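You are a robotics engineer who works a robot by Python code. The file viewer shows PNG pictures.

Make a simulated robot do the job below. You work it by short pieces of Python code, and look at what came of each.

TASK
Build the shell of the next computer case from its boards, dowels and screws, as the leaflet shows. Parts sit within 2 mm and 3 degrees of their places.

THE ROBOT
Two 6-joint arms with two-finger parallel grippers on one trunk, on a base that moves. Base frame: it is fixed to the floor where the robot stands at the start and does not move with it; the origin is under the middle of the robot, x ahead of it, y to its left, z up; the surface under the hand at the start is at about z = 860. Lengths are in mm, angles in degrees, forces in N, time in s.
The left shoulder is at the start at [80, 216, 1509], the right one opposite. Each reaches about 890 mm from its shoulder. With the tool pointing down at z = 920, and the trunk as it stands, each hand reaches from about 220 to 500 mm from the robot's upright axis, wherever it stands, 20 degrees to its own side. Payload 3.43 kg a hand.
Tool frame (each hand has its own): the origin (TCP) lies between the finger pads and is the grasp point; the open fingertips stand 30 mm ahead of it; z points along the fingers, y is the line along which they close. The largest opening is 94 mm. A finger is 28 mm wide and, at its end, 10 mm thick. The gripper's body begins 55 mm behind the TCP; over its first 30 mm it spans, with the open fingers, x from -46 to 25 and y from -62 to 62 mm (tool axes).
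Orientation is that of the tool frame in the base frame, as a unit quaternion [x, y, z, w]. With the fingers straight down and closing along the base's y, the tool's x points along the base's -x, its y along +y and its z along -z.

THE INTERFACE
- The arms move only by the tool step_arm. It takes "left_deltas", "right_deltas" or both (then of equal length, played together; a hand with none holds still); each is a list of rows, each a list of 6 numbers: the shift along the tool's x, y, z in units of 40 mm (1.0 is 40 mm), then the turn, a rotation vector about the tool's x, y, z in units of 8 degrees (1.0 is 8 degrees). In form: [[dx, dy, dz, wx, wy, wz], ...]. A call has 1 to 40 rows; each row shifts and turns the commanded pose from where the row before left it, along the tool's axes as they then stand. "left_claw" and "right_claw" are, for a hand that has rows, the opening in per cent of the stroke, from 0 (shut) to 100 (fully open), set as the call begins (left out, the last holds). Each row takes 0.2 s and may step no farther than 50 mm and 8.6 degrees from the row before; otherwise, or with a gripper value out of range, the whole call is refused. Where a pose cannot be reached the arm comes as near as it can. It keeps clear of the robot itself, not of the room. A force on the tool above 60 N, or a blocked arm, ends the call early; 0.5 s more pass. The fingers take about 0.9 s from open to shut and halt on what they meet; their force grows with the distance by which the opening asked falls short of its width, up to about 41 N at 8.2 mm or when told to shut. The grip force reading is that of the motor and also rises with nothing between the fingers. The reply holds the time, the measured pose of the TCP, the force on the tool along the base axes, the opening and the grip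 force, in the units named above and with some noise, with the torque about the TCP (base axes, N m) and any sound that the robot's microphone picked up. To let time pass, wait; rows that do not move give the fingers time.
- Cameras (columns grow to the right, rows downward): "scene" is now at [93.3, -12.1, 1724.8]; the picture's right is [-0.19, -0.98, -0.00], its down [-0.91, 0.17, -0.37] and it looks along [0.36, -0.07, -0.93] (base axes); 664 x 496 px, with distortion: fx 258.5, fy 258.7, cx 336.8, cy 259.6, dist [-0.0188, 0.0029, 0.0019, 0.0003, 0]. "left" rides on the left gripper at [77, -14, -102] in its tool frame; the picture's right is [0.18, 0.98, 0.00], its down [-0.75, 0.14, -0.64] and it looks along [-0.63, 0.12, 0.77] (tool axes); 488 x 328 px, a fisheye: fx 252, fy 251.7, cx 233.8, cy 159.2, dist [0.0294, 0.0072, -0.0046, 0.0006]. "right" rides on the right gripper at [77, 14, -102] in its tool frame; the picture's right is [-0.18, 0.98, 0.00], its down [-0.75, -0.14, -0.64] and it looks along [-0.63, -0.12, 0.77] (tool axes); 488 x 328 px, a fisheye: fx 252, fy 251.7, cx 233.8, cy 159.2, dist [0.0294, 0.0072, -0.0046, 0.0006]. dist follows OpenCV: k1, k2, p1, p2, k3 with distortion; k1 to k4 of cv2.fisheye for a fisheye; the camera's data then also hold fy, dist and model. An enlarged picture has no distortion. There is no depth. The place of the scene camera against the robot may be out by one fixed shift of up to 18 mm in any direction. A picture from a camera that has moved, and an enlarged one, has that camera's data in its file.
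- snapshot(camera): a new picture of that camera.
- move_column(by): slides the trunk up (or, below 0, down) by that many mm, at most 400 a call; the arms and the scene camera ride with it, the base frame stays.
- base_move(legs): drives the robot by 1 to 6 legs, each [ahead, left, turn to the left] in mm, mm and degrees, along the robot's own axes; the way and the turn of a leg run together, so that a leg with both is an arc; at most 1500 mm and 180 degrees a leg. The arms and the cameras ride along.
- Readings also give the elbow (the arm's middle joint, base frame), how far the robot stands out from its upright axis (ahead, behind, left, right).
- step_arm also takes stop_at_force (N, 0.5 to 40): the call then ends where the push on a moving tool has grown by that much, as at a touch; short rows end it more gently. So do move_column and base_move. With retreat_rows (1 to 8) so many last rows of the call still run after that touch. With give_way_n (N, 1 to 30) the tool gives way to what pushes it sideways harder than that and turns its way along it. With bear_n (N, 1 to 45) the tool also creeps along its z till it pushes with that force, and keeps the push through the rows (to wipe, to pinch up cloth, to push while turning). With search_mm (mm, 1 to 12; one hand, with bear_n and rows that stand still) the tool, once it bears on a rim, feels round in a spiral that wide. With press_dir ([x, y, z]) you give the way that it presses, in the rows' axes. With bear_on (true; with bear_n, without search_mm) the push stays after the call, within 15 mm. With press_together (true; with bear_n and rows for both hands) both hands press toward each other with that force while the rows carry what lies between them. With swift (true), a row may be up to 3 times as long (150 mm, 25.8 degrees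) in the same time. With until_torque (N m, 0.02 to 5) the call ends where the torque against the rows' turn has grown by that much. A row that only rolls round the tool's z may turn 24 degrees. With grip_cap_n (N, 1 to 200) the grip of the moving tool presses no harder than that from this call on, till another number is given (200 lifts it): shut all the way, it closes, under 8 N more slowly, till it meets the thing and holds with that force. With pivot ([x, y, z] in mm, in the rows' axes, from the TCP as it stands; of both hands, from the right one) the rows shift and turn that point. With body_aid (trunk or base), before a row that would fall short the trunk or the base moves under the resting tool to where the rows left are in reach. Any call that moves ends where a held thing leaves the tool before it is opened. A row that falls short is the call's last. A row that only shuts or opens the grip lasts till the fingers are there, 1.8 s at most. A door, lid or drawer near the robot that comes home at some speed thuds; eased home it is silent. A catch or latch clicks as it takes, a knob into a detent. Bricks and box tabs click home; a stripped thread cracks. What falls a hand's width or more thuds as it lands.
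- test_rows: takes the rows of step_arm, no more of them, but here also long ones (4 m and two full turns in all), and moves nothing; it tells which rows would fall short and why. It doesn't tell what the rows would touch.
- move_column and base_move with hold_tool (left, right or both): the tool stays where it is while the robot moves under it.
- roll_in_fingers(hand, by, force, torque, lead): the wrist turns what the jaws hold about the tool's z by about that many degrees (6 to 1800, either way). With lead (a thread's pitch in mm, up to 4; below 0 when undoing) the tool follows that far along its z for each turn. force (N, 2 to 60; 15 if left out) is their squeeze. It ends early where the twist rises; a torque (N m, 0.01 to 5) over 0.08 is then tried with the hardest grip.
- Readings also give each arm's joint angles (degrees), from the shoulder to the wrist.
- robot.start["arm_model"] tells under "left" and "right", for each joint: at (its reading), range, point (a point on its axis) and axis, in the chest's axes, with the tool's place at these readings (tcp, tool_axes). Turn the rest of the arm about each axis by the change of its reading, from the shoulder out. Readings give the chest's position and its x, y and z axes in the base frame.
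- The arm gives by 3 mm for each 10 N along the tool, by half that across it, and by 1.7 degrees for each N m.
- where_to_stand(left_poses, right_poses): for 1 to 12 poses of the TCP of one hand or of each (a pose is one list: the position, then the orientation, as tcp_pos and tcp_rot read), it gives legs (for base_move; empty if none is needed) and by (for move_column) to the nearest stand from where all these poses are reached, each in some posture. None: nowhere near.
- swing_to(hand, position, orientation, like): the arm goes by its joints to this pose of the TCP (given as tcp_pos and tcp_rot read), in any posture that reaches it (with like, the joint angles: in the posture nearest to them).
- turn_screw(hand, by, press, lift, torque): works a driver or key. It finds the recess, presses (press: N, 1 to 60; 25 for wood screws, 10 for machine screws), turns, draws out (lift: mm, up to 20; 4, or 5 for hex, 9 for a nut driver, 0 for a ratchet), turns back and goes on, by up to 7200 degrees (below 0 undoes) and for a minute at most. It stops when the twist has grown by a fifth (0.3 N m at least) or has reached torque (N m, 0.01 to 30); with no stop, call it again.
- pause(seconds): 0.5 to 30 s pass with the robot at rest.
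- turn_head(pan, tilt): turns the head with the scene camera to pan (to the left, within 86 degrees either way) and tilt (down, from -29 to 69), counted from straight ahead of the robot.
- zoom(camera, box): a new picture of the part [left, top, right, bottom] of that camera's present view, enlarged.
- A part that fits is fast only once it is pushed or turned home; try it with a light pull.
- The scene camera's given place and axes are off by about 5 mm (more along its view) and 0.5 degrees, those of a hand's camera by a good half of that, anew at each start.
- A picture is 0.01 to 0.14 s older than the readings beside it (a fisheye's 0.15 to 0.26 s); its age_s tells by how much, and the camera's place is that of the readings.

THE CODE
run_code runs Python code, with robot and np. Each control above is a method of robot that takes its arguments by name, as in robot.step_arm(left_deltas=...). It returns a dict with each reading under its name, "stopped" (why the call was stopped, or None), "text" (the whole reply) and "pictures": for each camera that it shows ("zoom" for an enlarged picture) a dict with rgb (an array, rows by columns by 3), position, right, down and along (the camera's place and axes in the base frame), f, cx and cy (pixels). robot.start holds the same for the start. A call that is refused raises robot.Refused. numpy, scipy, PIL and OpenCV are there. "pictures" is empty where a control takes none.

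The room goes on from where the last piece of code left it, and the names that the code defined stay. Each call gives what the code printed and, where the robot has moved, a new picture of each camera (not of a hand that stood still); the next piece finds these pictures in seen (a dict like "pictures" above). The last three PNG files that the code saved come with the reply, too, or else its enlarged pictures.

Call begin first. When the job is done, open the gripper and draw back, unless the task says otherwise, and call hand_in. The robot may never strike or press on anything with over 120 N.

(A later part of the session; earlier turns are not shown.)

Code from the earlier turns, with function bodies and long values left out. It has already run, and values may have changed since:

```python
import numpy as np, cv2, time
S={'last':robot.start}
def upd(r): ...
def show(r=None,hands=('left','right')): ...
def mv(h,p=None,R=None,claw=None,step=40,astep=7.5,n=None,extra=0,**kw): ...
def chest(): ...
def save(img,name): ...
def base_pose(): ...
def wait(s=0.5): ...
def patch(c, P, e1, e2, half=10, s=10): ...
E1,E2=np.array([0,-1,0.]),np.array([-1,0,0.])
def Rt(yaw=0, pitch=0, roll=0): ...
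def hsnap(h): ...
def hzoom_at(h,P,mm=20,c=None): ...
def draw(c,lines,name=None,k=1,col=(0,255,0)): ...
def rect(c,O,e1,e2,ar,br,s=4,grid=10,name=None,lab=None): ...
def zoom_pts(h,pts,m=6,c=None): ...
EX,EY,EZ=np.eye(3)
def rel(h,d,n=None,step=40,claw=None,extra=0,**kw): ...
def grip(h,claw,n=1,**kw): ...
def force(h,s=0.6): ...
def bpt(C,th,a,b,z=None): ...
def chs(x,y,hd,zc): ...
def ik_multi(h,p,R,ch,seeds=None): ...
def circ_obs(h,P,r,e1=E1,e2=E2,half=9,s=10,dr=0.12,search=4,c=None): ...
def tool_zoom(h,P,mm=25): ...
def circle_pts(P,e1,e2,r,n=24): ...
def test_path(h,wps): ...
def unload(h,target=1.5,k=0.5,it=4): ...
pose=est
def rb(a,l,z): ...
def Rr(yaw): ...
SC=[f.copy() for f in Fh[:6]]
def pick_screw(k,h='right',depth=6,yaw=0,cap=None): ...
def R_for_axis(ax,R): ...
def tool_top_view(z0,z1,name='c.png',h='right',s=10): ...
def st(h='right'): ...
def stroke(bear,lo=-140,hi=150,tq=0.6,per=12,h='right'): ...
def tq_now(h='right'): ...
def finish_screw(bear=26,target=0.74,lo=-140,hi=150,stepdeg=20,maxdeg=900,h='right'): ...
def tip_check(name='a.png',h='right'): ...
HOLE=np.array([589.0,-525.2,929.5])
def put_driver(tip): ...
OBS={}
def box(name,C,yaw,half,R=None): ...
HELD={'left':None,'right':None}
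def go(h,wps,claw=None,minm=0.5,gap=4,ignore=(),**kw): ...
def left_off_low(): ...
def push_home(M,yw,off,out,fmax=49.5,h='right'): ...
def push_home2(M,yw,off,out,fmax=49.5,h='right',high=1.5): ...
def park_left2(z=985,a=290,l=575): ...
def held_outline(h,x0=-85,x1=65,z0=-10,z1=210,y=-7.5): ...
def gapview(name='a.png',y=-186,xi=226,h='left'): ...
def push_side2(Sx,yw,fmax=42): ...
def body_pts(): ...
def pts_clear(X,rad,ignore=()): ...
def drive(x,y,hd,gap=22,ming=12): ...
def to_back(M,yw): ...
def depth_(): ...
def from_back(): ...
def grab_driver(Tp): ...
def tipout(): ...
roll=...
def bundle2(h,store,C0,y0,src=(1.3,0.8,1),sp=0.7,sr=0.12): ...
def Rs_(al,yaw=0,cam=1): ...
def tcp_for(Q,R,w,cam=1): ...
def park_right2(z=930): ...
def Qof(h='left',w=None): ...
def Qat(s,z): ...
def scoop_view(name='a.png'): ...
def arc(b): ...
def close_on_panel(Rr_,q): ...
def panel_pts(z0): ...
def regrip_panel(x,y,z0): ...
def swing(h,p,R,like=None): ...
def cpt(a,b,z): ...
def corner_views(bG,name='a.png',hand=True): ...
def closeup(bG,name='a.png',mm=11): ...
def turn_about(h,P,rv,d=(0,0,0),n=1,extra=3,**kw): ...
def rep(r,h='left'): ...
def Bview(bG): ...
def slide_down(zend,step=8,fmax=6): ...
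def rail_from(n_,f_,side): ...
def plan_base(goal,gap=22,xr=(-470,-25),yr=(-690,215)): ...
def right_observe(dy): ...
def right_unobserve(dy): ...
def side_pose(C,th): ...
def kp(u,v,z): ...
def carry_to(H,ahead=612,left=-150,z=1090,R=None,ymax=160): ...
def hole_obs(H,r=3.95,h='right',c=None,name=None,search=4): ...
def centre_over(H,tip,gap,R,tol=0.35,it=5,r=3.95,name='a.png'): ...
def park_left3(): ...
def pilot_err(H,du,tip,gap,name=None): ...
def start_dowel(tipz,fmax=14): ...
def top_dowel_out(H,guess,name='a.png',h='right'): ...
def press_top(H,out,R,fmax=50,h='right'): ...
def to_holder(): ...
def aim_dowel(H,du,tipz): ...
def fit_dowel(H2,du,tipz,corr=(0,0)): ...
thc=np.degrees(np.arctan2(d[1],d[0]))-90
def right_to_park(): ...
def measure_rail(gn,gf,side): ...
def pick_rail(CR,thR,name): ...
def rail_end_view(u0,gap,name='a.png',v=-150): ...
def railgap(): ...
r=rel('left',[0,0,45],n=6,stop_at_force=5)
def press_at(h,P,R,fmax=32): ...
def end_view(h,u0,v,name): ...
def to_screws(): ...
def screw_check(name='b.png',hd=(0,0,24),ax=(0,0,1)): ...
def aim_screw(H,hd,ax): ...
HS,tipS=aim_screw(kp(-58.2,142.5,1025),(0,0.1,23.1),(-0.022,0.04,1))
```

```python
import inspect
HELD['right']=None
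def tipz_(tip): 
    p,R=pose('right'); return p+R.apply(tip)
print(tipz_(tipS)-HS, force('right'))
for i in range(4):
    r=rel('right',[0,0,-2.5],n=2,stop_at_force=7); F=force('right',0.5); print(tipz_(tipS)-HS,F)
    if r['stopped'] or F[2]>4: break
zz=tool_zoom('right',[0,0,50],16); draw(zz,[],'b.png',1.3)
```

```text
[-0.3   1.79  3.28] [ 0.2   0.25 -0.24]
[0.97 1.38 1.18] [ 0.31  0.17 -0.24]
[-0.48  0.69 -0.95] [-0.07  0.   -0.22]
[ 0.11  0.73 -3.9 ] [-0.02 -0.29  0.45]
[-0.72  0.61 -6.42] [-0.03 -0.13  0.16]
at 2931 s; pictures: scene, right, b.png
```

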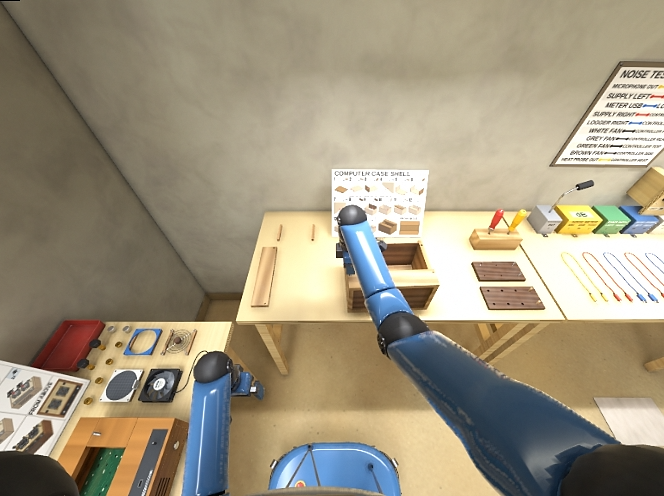

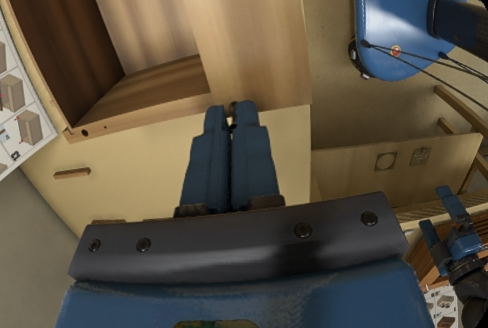

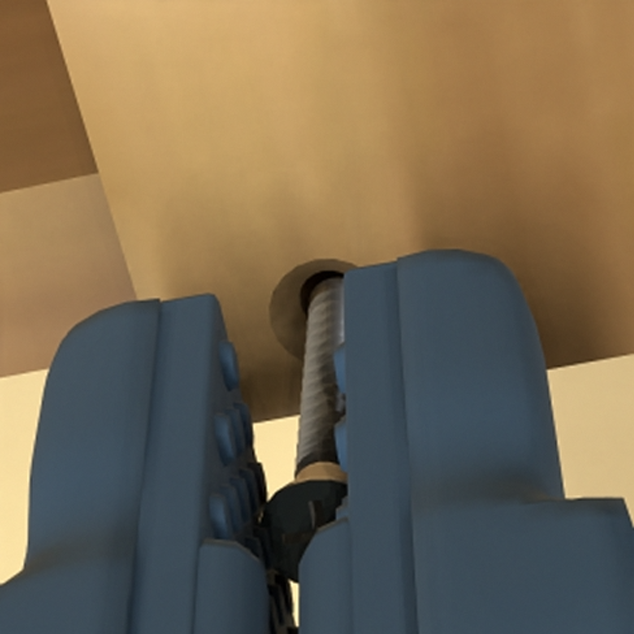

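```python
for i in range(12):
    d=(HS-tipz_(tipS))[2]
    stp=2.5 if d<12 else 1.5
    r=rel('right',[0,0,-stp],n=2,stop_at_force=7); F=force('right',0.5); print(tipz_(tipS)-HS,F)
    if r['stopped'] or F[2]>4.5 or (HS-tipz_(tipS))[2]>20: break
zz=tool_zoom('right',[0,0,40],16); draw(zz,[],'b.png',1.3)
```

```text
[-0.96 -0.28 -8.16] [ 2.08 -0.17 -0.05]
[ -0.65   0.95 -10.86] [ 0.83 -0.24 -0.18]
[ -0.84   0.24 -13.19] [2.36 0.13 0.77]
[ -0.88   0.82 -14.07] [ 2.49 -0.45  1.3 ]
[ -1.26   1.22 -15.35] [ 3.51 -0.39  2.2 ]
[ -1.12   0.11 -17.46] [2.49 0.78 0.99]
[ -1.69  -0.5  -18.06] [2.43 0.74 2.73]
[ -1.67  -0.67 -18.69] [ 2.54 -0.38  5.04]
at 2941 s; pictures: scene, right, b.png
```

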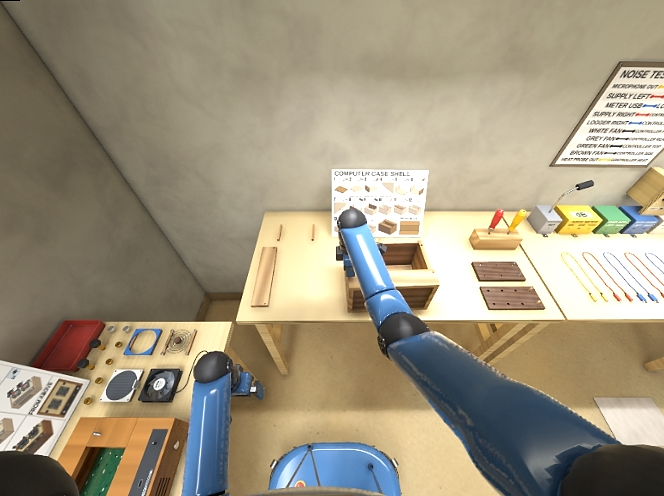

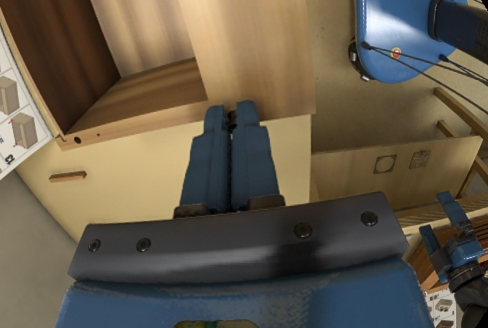

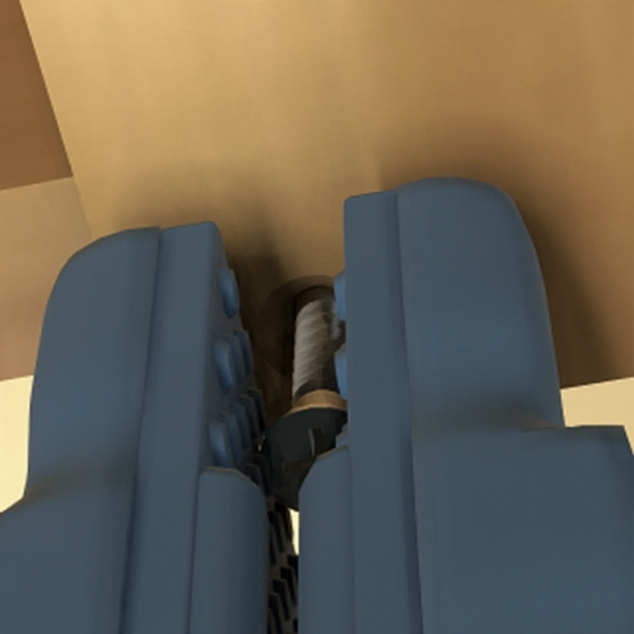

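```python
def release_screw(H,name):
    unload('right',1.5,0.3,2)
    grip('right',35); print(force('right'))
    rel('right',[0,0,25],n=4); wait()
    o=circ_obs('right',H+[0,0,17.3],3.85,half=10,search=3); print(o['P'],o['r'],o['sc'])
    rel('right',[0,0,30],n=3); wait()
    OBS[name]=box(H[0]-5,H[0]+5,H[1]-5,H[1]+5,1025,1043)
    return o
print(OBS['railF'] if not hasattr(OBS['railF'],'shape') else OBS['railF'].shape)
```

```text
(array([ 277.75,  -38.63, 1017.5 ]), Rotation.from_matrix(array([[ 1.  , -0.04,  0.  ],
                            [ 0.04,  1.  ,  0.  ],
                            [ 0.  ,  0.  ,  1.  ]])), array([ 32.5, 150. ,   7.5]))
at 2941 s; pictures: none, as the robot has not moved
```

```python
def release_screw(H,name):
    unload('right',1.5,0.3,2)
    grip('right',35); print(force('right'))
    rel('right',[0,0,25],n=4); wait()
    zz=hzoom_at('right',H+[0,0,10],20); draw(zz,[circle_pts(H+[0,0,17.3],EX,EY,3.85),circle_pts(H,EX,EY,4.18)],'a.png',1.2)
    rel('right',[0,0,30],n=3); wait()
    box(name,H+[0,0,9],0,[5,5,9])
release_screw(HS,'scFL'); HFL=HS.copy()
```

```text
unloaded [0.78 0.24 1.46]
  grip right 33.2 0.1  
[0.05 0.   0.09]
at 2948 s; pictures: scene, right, a.png
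```

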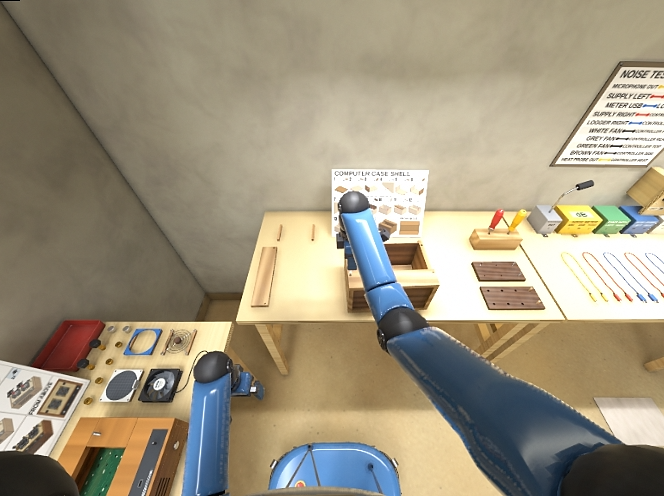

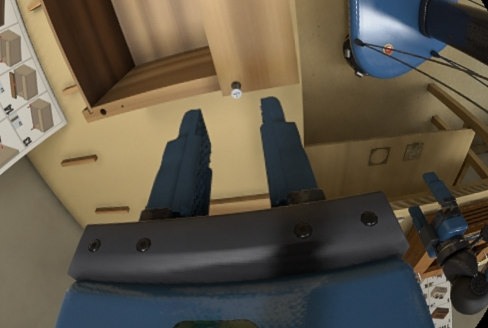

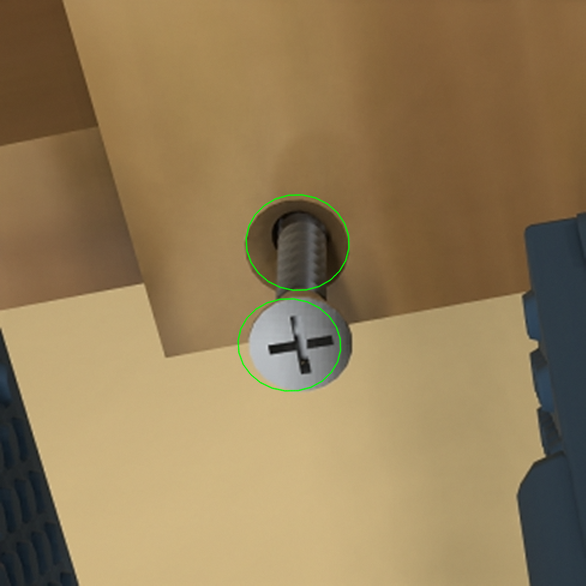

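```python
to_screws(); print(base_pose()); print(SC)
o=pick_screw(2); screw_check()
```

```text
path [(-352.0, 163.0, 0.0), (-352.0, 163.0, 0.0), (-150, -330, 0)] 22
base [-150.4 -330.1    0.3] [-151.5, -330.9, 0.2]
(np.float64(-150.2), np.float64(-329.9), np.float64(0.34949992010880665))
[array([ 397.86, -459.18,  894.45]), array([ 397.61, -529.6 ,  894.41]), array([ 397.79, -600.04,  894.25]), array([ 453.02, -459.16,  894.45]), array([ 453.08, -529.58,  894.37]), array([ 453.15, -600.  ,  894.29])]
  offset [  0.1    1.88 -22.22] 3.93 0.065
  offset [  0.16  -0.21 -22.9 ] 3.94 0.067
  grip right 6.1 41.1  
  F [ 0.15 -0.27 -0.11]
t 2968.7 stopped: None
  right [397.5, -598.7, 973.0] x [-1.0, 0.002, 0.008] z [-0.008, 0.002, -1.0] F [0.2, 0.5, -1.0] T [0.01, 0.0, -0.04] w 6.1 g 40.6
at 2969 s; pictures: scene, right, left, b.png
```

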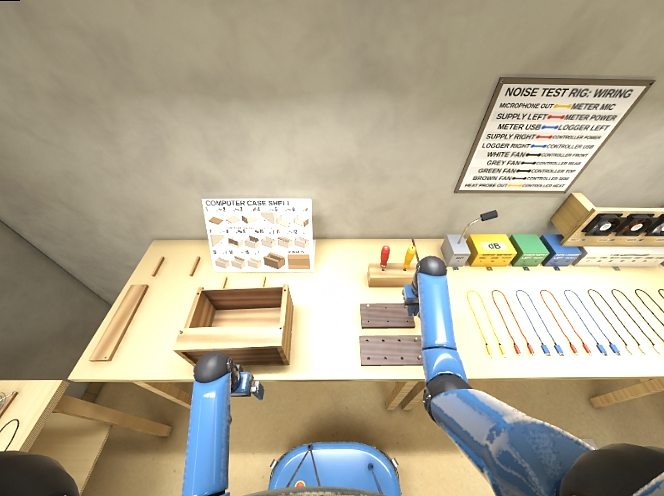

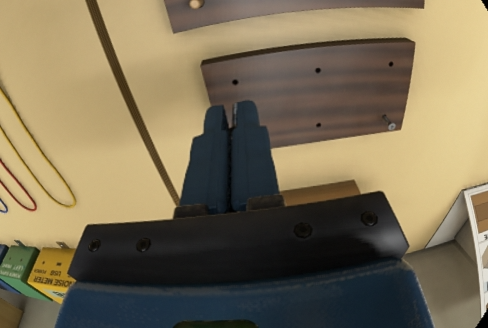

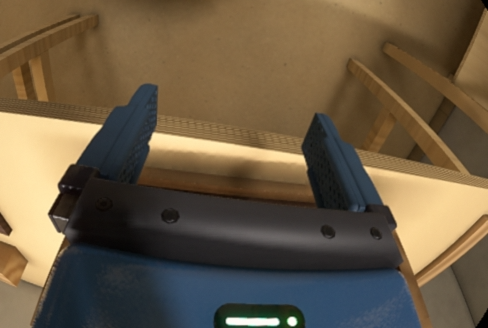

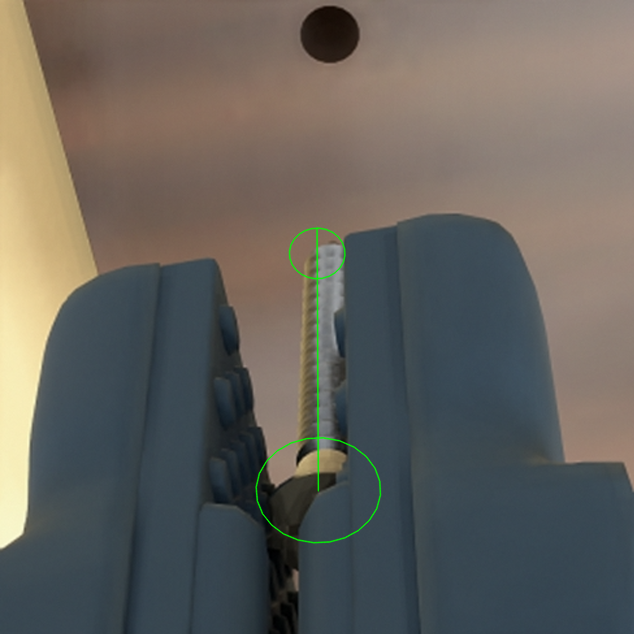

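```python
hd=(0,0.1,23.0); ax=(-0.008,0.03,1); screw_check('b.png',hd,ax)
```

```text
at 2969 s; pictures: b.png
```

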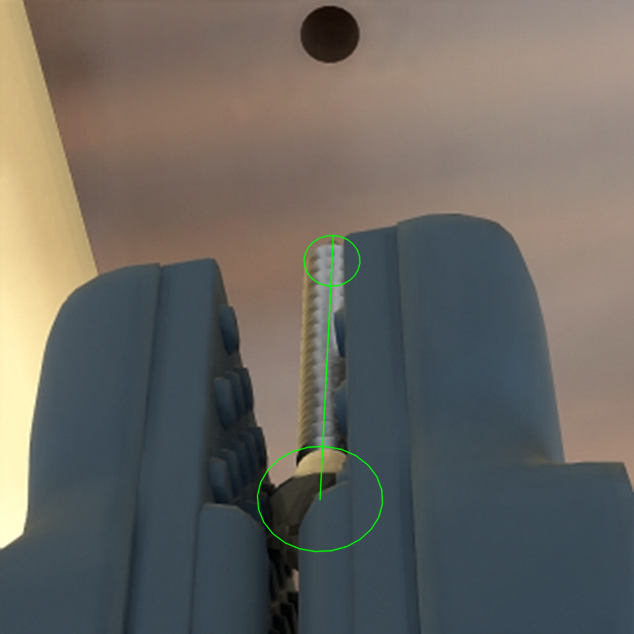

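```python
ax=(-0.014,0.03,1)
HS,tipS=aim_screw(kp(-58.2,-142.5,1025),hd,ax); print(HS,tipS)
```

```text
path [(-150.0, -330.0, 0.0), (-150.0, -330.0, 0.0), (-358.0, -30.0, 0.0)] 22
base [-359.9  -32.5    0.4] [-362.4, -33.2, 0.4]
[ 303.4  -179.36 1025.  ] 0.07654253393411636
   24 [ 303.53 -179.52 1025.  ] 4.21 0.077 [ 0.12  0.04 -0.64]
   14 [ 303.56 -179.96 1025.  ] 4.21 0.076 [-0.39  0.32 -0.18]
[ 303.56 -179.96 1025.  ] [-0.49  1.15 57.98]
at 2982 s; pictures: scene, right, left, a.png, b.png
```

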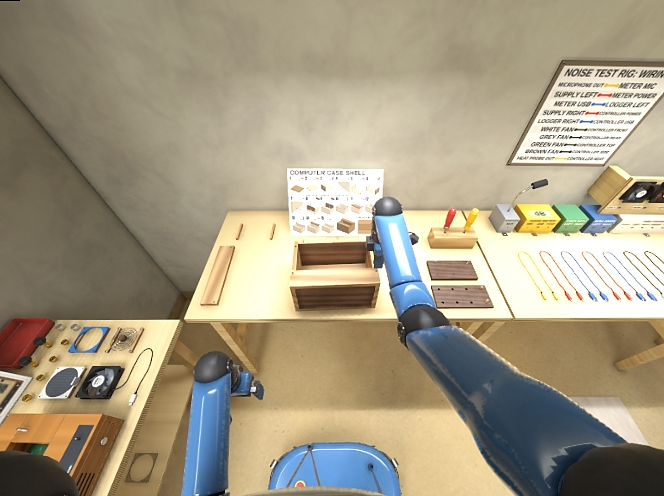

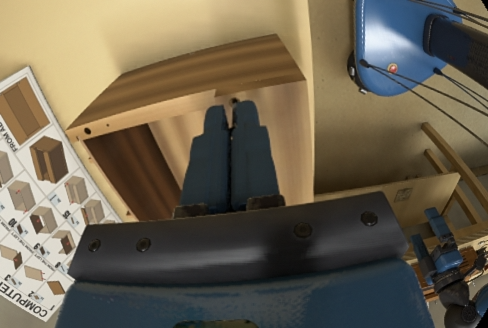

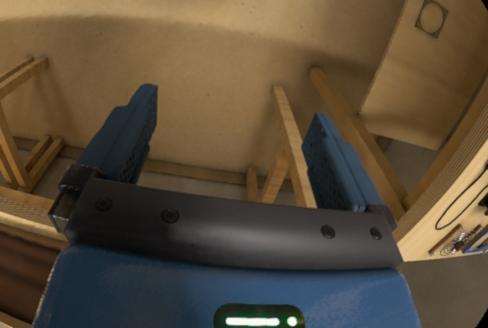

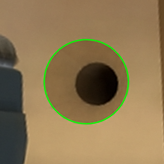

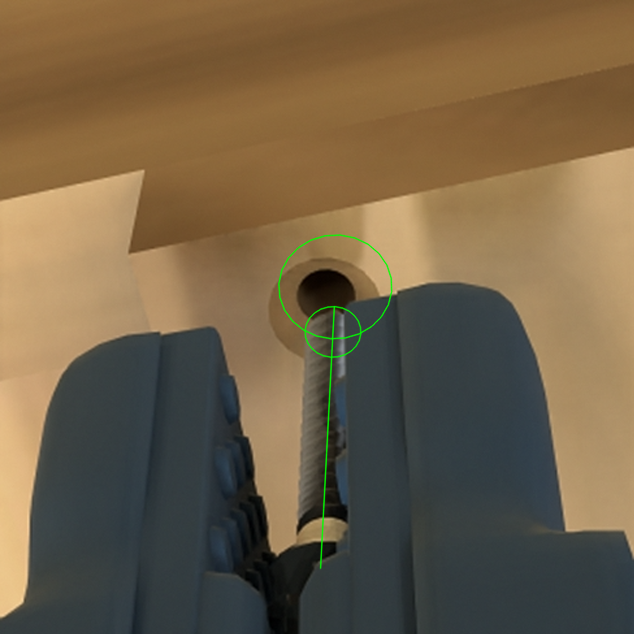

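```python
wait(); e=tipz_(tipS)-HS; print(e)
def screw_view(H,hd,ax,name='b.png'):
    ax=np.array(ax,float)/np.linalg.norm(ax); tip=np.array(hd)+ax*35; p,R=pose('right')
    Ht=R.inv().apply(H-p); zz=tool_zoom('right',[0,0,55],16)
    draw(zz,[[hd,tip],circle_pts(tip-ax*4,EX,EY,2),[R.inv().apply(q-p) for q in circle_pts(H,EX,EY,4.18)]],name,1.3)
screw_view(HS,hd,ax)
```

```text
[-1.23 -0.79  2.91]
at 2982 s; pictures: scene, b.png
```

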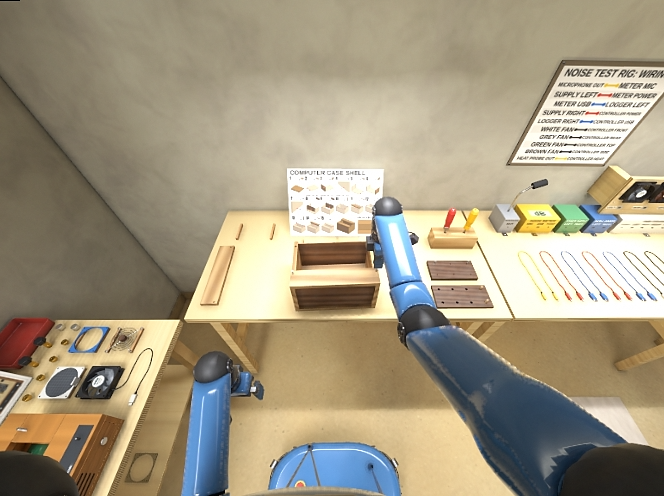

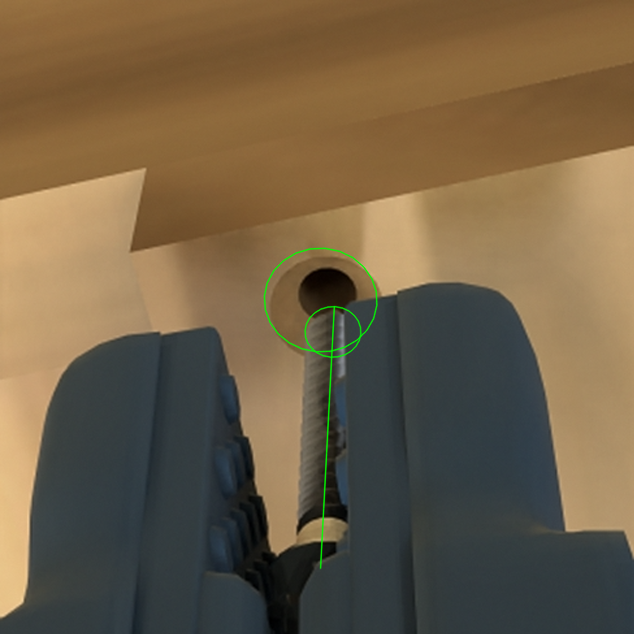

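```python
def lower_screw(H,tip,corr=(0,0)):
    HELD['right']=None; H=H+[corr[0],corr[1],0]
    for i in range(16):
        e=tipz_(tip)-H; d=-e[2]
        stp=2.5 if d<12 else 1.5
        k=0.6 if d<3 else 0
        r=rel('right',[-k*e[0],-k*e[1],-stp],n=2,stop_at_force=7); F=force('right',0.5); print(tipz_(tip)-H,F)
        if r['stopped'] or F[2]>4.5 or (H-tipz_(tip))[2]>20: break
    zz=tool_zoom('right',[0,0,40],16); draw(zz,[],'b.png',1.3)
lower_screw(HS,tipS,(-0.3,0.5))
```

```text
[-0.21 -1.78  0.19] [-0.15  0.17 -0.12]
[-0.35  1.16 -1.82] [ 0.16 -0.32  0.21]
[ 0.31  1.04 -4.38] [ 0.08  0.23 -0.13]
[ 0.52  0.48 -7.27] [-0.42 -0.47  0.44]
[ 0.4  -0.23 -9.57] [-0.21  0.08  0.  ]
[  0.7   -0.51 -11.62] [-0.9  -0.04  0.23]
[  0.46  -0.39 -13.9 ] [-0.65 -0.46 -0.03]
[ -0.22  -0.24 -15.9 ] [-0.24  0.09 -0.31]
[  0.81  -1.12 -16.91] [-0.86  0.35  0.04]
[  0.78  -0.06 -17.46] [-0.97  0.45  0.26]
[  0.38  -0.47 -18.13] [-1.15  0.09  2.47]
[  0.16  -0.98 -18.57] [-1.16 -0.7   4.62]
at 2997 s; pictures: scene, right, b.png
```

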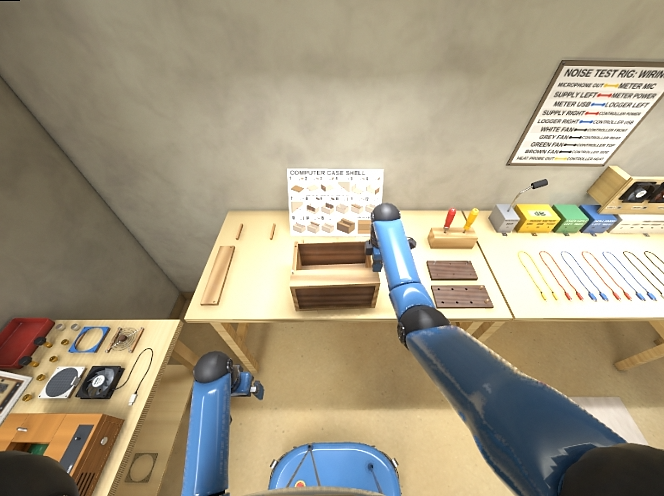

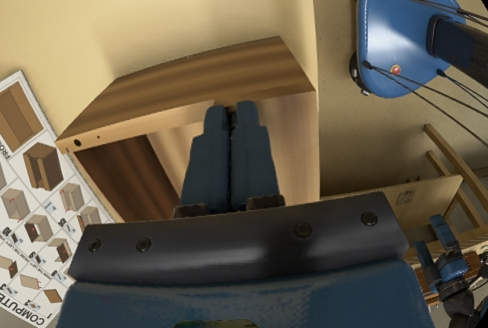

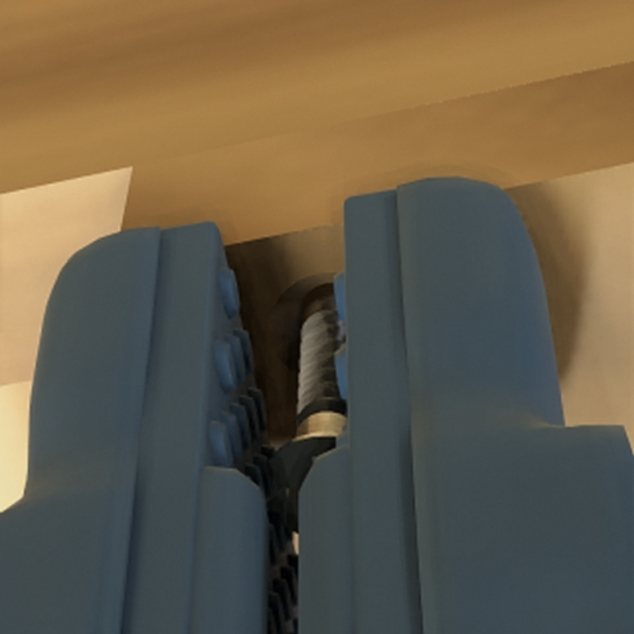

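```python
release_screw(HS,'scFR'); HFR=HS.copy()
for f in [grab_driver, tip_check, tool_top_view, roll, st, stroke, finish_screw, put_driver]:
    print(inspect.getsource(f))
```

```text
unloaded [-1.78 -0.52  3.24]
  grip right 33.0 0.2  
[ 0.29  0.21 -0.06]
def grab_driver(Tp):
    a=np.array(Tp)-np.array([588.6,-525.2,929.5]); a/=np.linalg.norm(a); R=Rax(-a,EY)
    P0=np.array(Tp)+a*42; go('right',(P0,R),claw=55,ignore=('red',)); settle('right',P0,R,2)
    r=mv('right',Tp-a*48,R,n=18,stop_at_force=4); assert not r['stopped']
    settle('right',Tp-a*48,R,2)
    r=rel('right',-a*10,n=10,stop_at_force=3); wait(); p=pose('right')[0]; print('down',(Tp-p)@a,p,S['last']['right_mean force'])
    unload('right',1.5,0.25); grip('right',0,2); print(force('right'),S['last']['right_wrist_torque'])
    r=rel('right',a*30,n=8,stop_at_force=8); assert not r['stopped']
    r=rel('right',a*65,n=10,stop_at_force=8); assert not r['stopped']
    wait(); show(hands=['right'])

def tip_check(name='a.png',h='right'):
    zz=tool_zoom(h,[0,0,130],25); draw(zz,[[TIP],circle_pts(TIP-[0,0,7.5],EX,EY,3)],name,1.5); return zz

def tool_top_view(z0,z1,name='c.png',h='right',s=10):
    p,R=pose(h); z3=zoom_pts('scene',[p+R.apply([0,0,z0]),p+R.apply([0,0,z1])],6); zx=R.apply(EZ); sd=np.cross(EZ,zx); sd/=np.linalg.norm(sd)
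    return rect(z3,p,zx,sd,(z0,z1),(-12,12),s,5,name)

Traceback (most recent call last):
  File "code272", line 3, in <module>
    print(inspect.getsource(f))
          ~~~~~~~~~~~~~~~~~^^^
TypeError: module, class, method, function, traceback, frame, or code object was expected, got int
at 3004 s; pictures: scene, right, a.png
```

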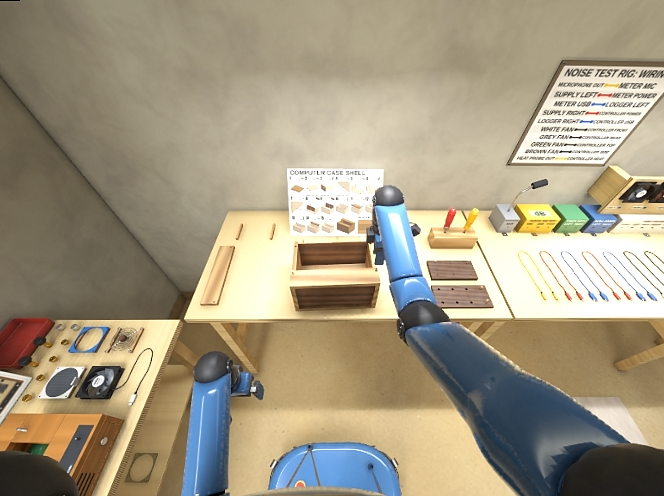

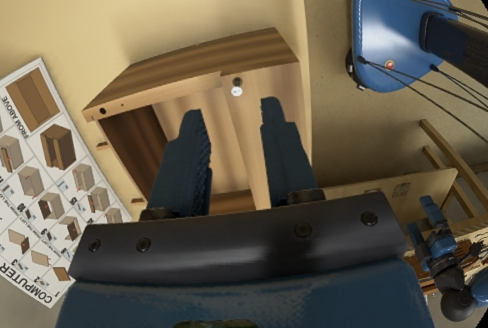

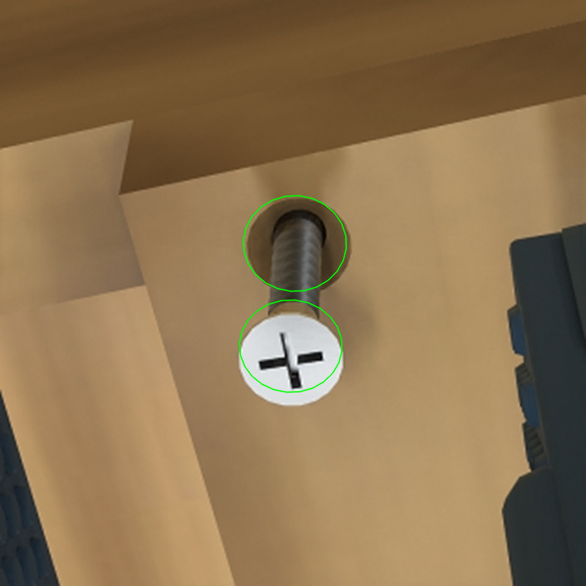

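```python
import linecache
def grep(pat,ctx=0,last=5):
    out=[]
    for k in sorted([k for k in linecache.cache if k.startswith('code')],key=lambda s:int(s[4:])):
        L=linecache.cache[k][2]
        for i,l in enumerate(L):
            if pat in l: out.append((k,i,''.join(L[i:i+ctx+1])))
    for o_ in out[-last:]: print(o_[0],o_[1],o_[2].rstrip())
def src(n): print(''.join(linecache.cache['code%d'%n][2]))
grep('def roll(',4,2); grep('grab_driver(',0,6); grep('def tq_now',3,1); grep('turn_screw(',0,8)
```

```text
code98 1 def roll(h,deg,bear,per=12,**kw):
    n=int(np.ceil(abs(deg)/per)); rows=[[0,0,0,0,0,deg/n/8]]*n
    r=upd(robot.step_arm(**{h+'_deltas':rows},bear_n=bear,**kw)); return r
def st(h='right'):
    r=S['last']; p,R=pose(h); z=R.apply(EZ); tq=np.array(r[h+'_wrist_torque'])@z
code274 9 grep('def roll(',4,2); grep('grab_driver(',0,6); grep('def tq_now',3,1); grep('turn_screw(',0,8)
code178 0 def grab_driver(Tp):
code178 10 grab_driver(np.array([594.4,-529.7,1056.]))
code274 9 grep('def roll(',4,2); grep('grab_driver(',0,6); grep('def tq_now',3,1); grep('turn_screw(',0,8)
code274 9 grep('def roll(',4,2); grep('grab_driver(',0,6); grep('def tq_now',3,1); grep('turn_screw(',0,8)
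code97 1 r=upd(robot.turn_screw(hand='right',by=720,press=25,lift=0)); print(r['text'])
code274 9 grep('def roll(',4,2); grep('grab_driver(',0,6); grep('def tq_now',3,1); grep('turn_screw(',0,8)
at 3004 s; pictures: none, as the robot has not moved
```

```python
def roll(h,deg,bear,per=12,**kw):
    n=int(np.ceil(abs(deg)/per)); rows=[[0,0,0,0,0,deg/n/8]]*n
    r=upd(robot.step_arm(**{h+'_deltas':rows},bear_n=bear,**kw)); return r
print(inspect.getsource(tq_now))
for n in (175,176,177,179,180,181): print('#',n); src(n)
```

```text
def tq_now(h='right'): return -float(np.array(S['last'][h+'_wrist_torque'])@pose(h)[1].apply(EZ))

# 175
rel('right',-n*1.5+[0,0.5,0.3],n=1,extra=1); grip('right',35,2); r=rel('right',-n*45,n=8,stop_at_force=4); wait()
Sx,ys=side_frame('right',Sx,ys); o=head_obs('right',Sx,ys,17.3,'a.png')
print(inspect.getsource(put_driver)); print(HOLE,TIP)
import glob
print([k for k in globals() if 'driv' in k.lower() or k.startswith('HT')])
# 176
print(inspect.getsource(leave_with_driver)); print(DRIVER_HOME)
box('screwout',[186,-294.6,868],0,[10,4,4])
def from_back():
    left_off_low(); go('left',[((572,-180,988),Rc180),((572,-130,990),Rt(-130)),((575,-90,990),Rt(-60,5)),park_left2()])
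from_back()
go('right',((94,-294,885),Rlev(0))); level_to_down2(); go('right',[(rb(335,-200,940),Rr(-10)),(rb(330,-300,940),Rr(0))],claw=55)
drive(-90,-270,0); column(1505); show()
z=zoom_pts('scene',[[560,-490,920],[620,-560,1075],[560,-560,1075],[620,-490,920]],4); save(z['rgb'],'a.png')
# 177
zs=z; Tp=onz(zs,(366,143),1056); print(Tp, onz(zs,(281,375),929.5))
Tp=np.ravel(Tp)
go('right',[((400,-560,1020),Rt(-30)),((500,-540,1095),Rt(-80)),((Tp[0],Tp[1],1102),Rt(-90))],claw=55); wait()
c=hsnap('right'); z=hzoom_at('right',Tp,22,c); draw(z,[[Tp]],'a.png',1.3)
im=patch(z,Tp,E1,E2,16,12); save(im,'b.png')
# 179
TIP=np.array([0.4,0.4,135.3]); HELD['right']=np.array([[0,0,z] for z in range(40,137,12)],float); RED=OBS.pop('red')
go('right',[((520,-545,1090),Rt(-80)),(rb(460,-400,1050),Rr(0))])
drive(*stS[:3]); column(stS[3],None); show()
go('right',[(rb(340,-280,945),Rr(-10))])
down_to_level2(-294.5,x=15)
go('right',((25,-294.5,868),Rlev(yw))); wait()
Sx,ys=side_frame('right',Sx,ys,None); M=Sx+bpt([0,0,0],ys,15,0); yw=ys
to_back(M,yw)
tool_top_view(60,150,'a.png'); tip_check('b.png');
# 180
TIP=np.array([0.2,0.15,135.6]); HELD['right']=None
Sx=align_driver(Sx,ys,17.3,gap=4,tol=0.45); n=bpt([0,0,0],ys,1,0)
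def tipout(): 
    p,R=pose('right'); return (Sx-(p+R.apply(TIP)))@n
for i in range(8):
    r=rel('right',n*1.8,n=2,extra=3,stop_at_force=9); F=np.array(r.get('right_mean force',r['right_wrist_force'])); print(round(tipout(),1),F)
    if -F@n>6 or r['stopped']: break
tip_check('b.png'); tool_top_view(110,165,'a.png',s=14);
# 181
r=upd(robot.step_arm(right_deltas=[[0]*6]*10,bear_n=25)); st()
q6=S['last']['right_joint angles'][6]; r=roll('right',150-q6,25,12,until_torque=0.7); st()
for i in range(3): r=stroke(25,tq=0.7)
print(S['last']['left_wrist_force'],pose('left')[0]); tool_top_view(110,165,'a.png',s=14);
at 3004 s; pictures: none, as the robot has not moved
```

```python
ch=chs(0,0,0,1505)
for z in (1158,1182,1195,1210):
    for dy in (60,160):
        print(z,dy,[ (r_,round(max([m for q,m in ik_multi('right',(80+np.sqrt(r_**2-dy**2),-216+dy,z),Rt(90),ch)]+[-99]))) for r_ in (600,615,630,645,660,675)])
print(chest())
```

```text
1158 60 [(600, 4), (615, 7), (630, 11), (645, 15), (660, 21), (675, -99)]
1158 160 [(600, 4), (615, 7), (630, 11), (645, 15), (660, 21), (675, -99)]
1182 60 [(600, 1), (615, 4), (630, 7), (645, 11), (660, 16), (675, -99)]
1182 160 [(600, 1), (615, 4), (630, 7), (645, 11), (660, 16), (675, -99)]
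1195 60 [(600, -1), (615, 2), (630, 5), (645, 9), (660, 14), (675, -99)]
1195 160 [(600, -1), (615, 2), (630, 5), (645, 9), (660, 14), (675, -99)]
1210 60 [(600, -3), (615, 0), (630, 4), (645, 7), (660, 12), (675, 21)]
1210 160 [(600, -3), (615, 0), (630, 4), (645, 7), (660, 12), (675, 20)]
(array([-359.5,  -32.8, 1503.2]), array([[ 1.  , -0.01,  0.  ],
       [ 0.01,  1.  ,  0.  ],
       [-0.  ,  0.  ,  1.  ]]))
at 3004 s; pictures: none, as the robot has not moved
```

```python
def to_driver():
    p,R=pose('right'); go('right',(np.array([p[0],p[1],max(p[2],1110)]),R))
    go('right',[(rb(640,-200,1110),Rt(45)),(rb(630,-260,1110),Rt(-20))],claw=55)
    drive(-90,-330,0)
to_driver(); print(pose('right')[0],chest()[0])
z=zoom_pts('scene',[[560,-490,920],[620,-560,1075],[560,-560,1075],[620,-490,920]],4); save(z['rgb'],'a.png')
```

```text
Traceback (most recent call last):
  File "code278", line 5, in <module>
    to_driver(); print(pose('right')[0],chest()[0])
    ~~~~~~~~~^^
  File "code278", line 4, in to_driver
    drive(-90,-330,0)
    ~~~~~^^^^^^^^^^^^
  File "code169", line 45, in drive
    seq,g=plan_base((x,y,hd),gap); assert g>=ming,g
                                          ^^^^^^^
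AssertionError: -19.62845689172832
at 3009 s; pictures: scene, right
```

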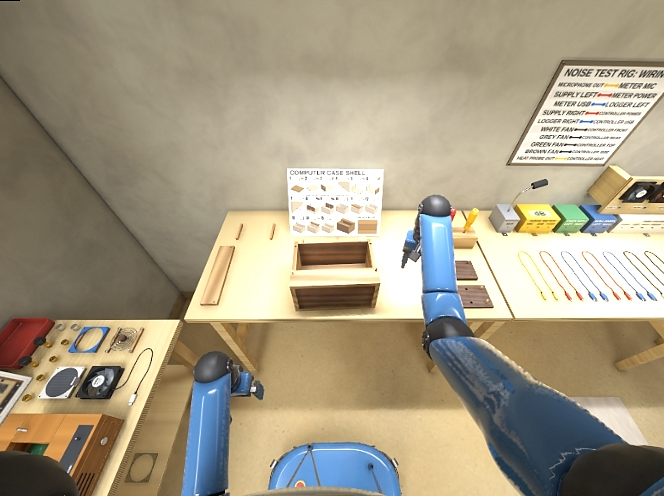

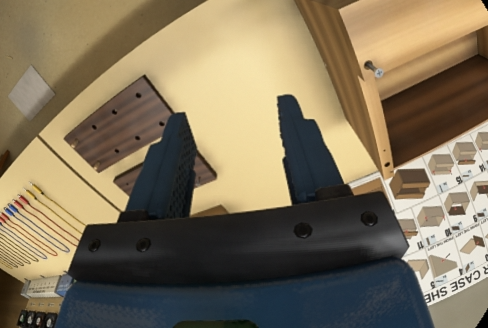

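```python
print(pose('left')[0],pose('left')[1].as_matrix(),S['last']['left_joint angles'],base_pose())
```

```text
[-55.43 225.93 934.77] [[-1.   -0.   -0.  ]
 [-0.    1.   -0.01]
 [ 0.   -0.01 -1.  ]] [10.5, -20.0, 0.0, 114.8, 0.4, -95.0, -10.9] (np.float64(-359.7), np.float64(-33.0), np.float64(0.4411687834228592))
at 3009 s; pictures: none, as the robot has not moved
```

```python
go('right',(rb(560,-300,1075),Rt(-20)))
drive(-145,-330,15); print(pose('right')[0],pose('left')[0],chest()[0])
z=zoom_pts('scene',[[560,-490,920],[620,-560,1075],[560,-560,1075],[620,-490,920]],4); draw(z,[[[590,-526,1056]],[HOLE]],'a.png',1)
```

```text
path [(-145.0, -330.0, 0.0), (-145, -330, 15), (-145, -330, 15)] 22
base [-146.5 -331.5    0.5] [-147.5, -334.9, 0.5]
base [-143.4 -331.9   15. ] [-140.9, -333.3, 15.1]
[ 476.02 -475.68 1074.49] [ 86.5   -5.03 935.49] [-143.4 -331.9 1504. ]
at 3015 s; pictures: scene, right, left, a.png
```

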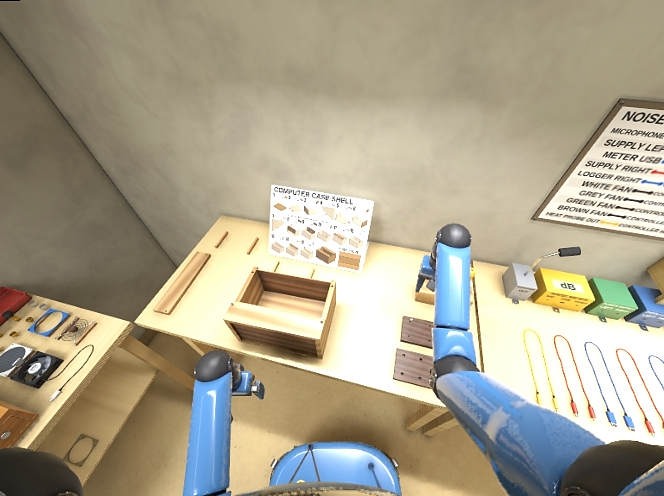

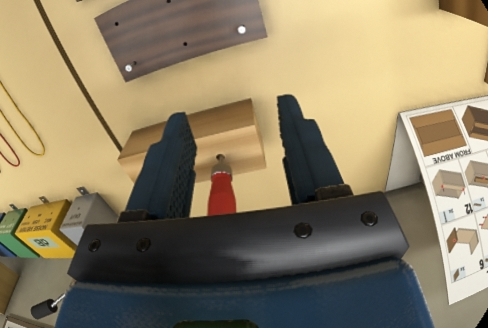

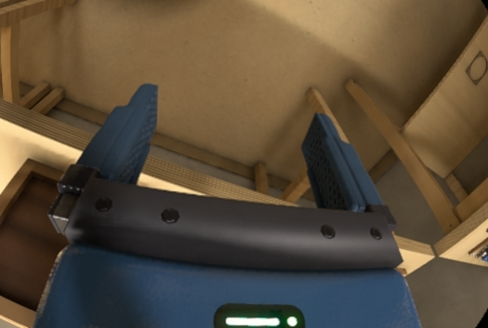

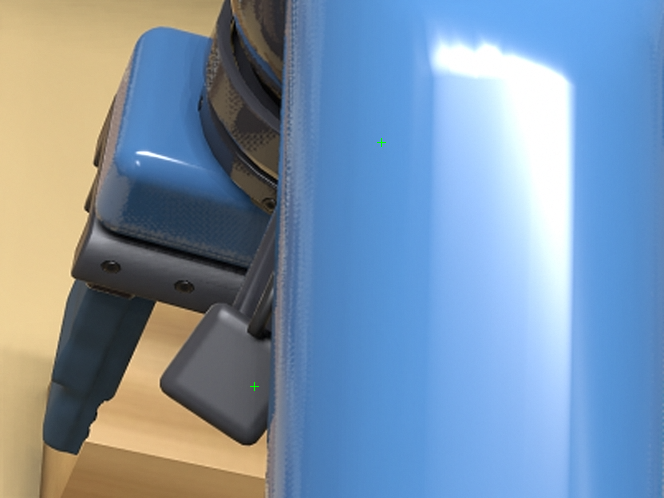

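```python
Tp=np.array([590,-526,1056.])
go('right',[((520,-520,1098),Rt(-70)),((Tp[0],Tp[1],1102),Rt(-90))],claw=55); wait()
c=hsnap('right'); z=hzoom_at('right',Tp,22,c); draw(z,[[Tp]],'a.png',1.3)
im=patch(z,Tp,E1,E2,16,12); save(im,'b.png'); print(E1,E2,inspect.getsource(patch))
```

```text
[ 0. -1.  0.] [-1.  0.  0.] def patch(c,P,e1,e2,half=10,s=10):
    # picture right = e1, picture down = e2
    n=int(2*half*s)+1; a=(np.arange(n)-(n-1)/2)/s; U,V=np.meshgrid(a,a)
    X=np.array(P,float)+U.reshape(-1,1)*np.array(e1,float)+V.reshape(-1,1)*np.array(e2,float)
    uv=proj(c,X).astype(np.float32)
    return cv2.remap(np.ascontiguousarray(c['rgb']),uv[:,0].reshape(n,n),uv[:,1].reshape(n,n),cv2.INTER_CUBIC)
at 3020 s; pictures: scene, right, a.png, b.png
```

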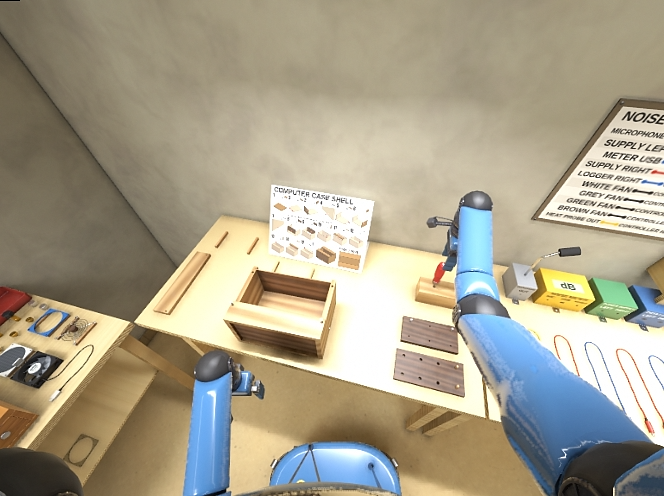

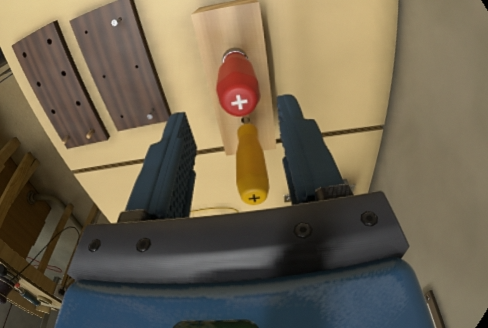

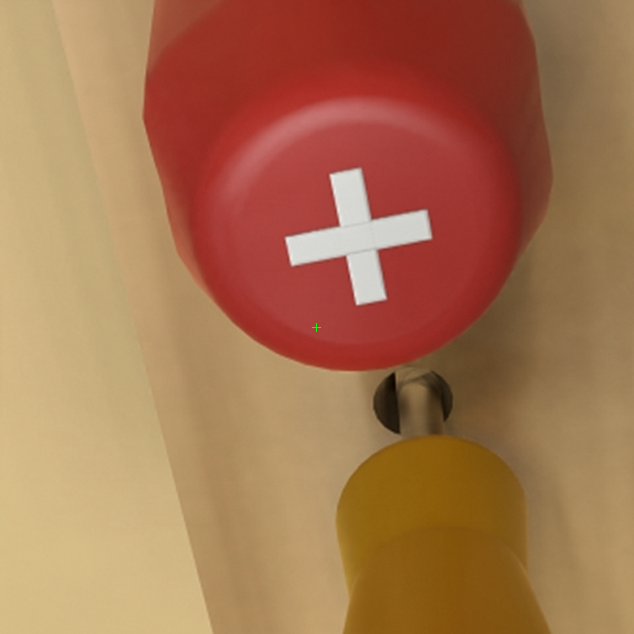

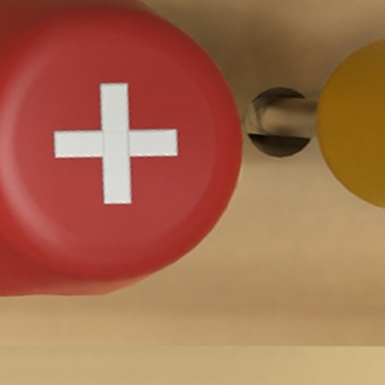

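```python
grab_driver(np.array([594.0,-519.7,1056.]))
HELD['right']=np.array([[0,0,z] for z in range(40,137,12)],float); RED=OBS.pop('red')
tip_check('b.png');
```

```text
> stopped in row 10 (right hand): the force on the tool changed by as much as was asked; the commanded pose now lies on the row's line, as far along as the tool got 
down 55.225590476034895 [ 591.76 -521.86 1000.86] [0.43, 0.33, 0.98]
  unloaded [ 0.46 -0.08  1.25]
  grip right 26.5 40.6  
[0.04 0.07 1.07] [0.0, -0.06, 0.0]
t 3040.7 stopped: None
  right [594.4, -518.0, 1094.0] x [-0.004, 0.999, -0.042] z [-0.037, -0.042, -0.998] F [0.5, 0.3, -0.8] T [-0.03, -0.01, 0.01] w 26.7 g 41.0
at 3041 s; pictures: scene, right, b.png
```

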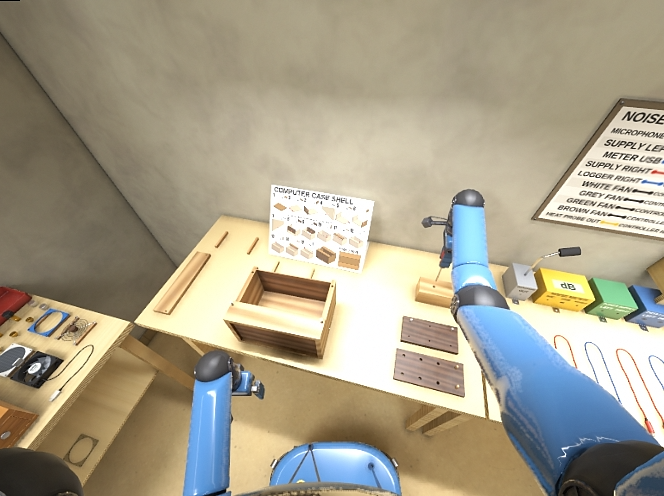

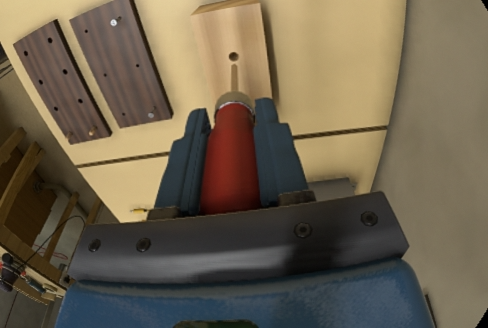

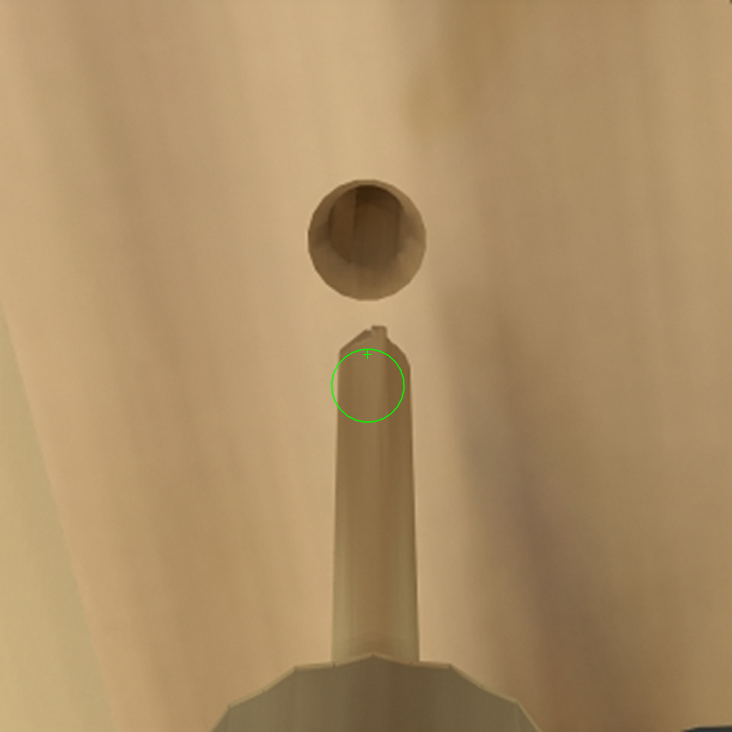

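```python
TIP=np.array([1.7,0.8,135.6])
def driver_over(H,R=None,reach=642,ymax=160,z=1197):
    R=R or Rt(90); by=min(H[1]+216-90,ymax); dy=H[1]-(by-216); ah=80+np.sqrt(reach**2-dy**2)
    go('right',(rb(ah,H[1]-by,z),Rr(0)*Rt(0).inv()*R))
    drive(H[0]-ah,by,0)
drive(-400,-330,0)
go('right',[(rb(700,-216,1150),Rt(-45)),(rb(720,-200,1197),Rt(0))])
driver_over(HFR); show(); print(pose('right')[0])
```

```text
path [(-400.0, -330.0, 15.0), (-400, -330, 0), (-400, -330, 0)] 22
base [-398.4 -330.4   15.2] [-399.2, -331.2, 15.4]
base [-399.9 -331.6   -0. ] [-400.4, -327.8, -0.0]
path [(-398.0, -330.0, -0.0), (-398.0, -330.0, 0.0), (-412.0, -54.0, 0.0)] 17.2
base [-413.1  -51.7   -0. ] [-409.4, -50.0, -0.0]
t 3056.6 stopped: None
  left [-106.8, 204.5, 934.0] x [-1.0, 0.006, 0.002] z [-0.002, -0.004, -1.0] F [0.1, 0.0, 0.4] T [0.0, 0.02, 0.0] w 93.7 g 0.1
  right [302.8, -178.9, 1197.1] x [-0.008, -1.0, -0.003] z [0.0, 0.003, -1.0] F [0.7, -0.6, 0.1] T [0.03, 0.01, -0.03] w 26.7 g 40.9
[ 302.51 -178.92 1196.62]
at 3057 s; pictures: scene, right, left
```

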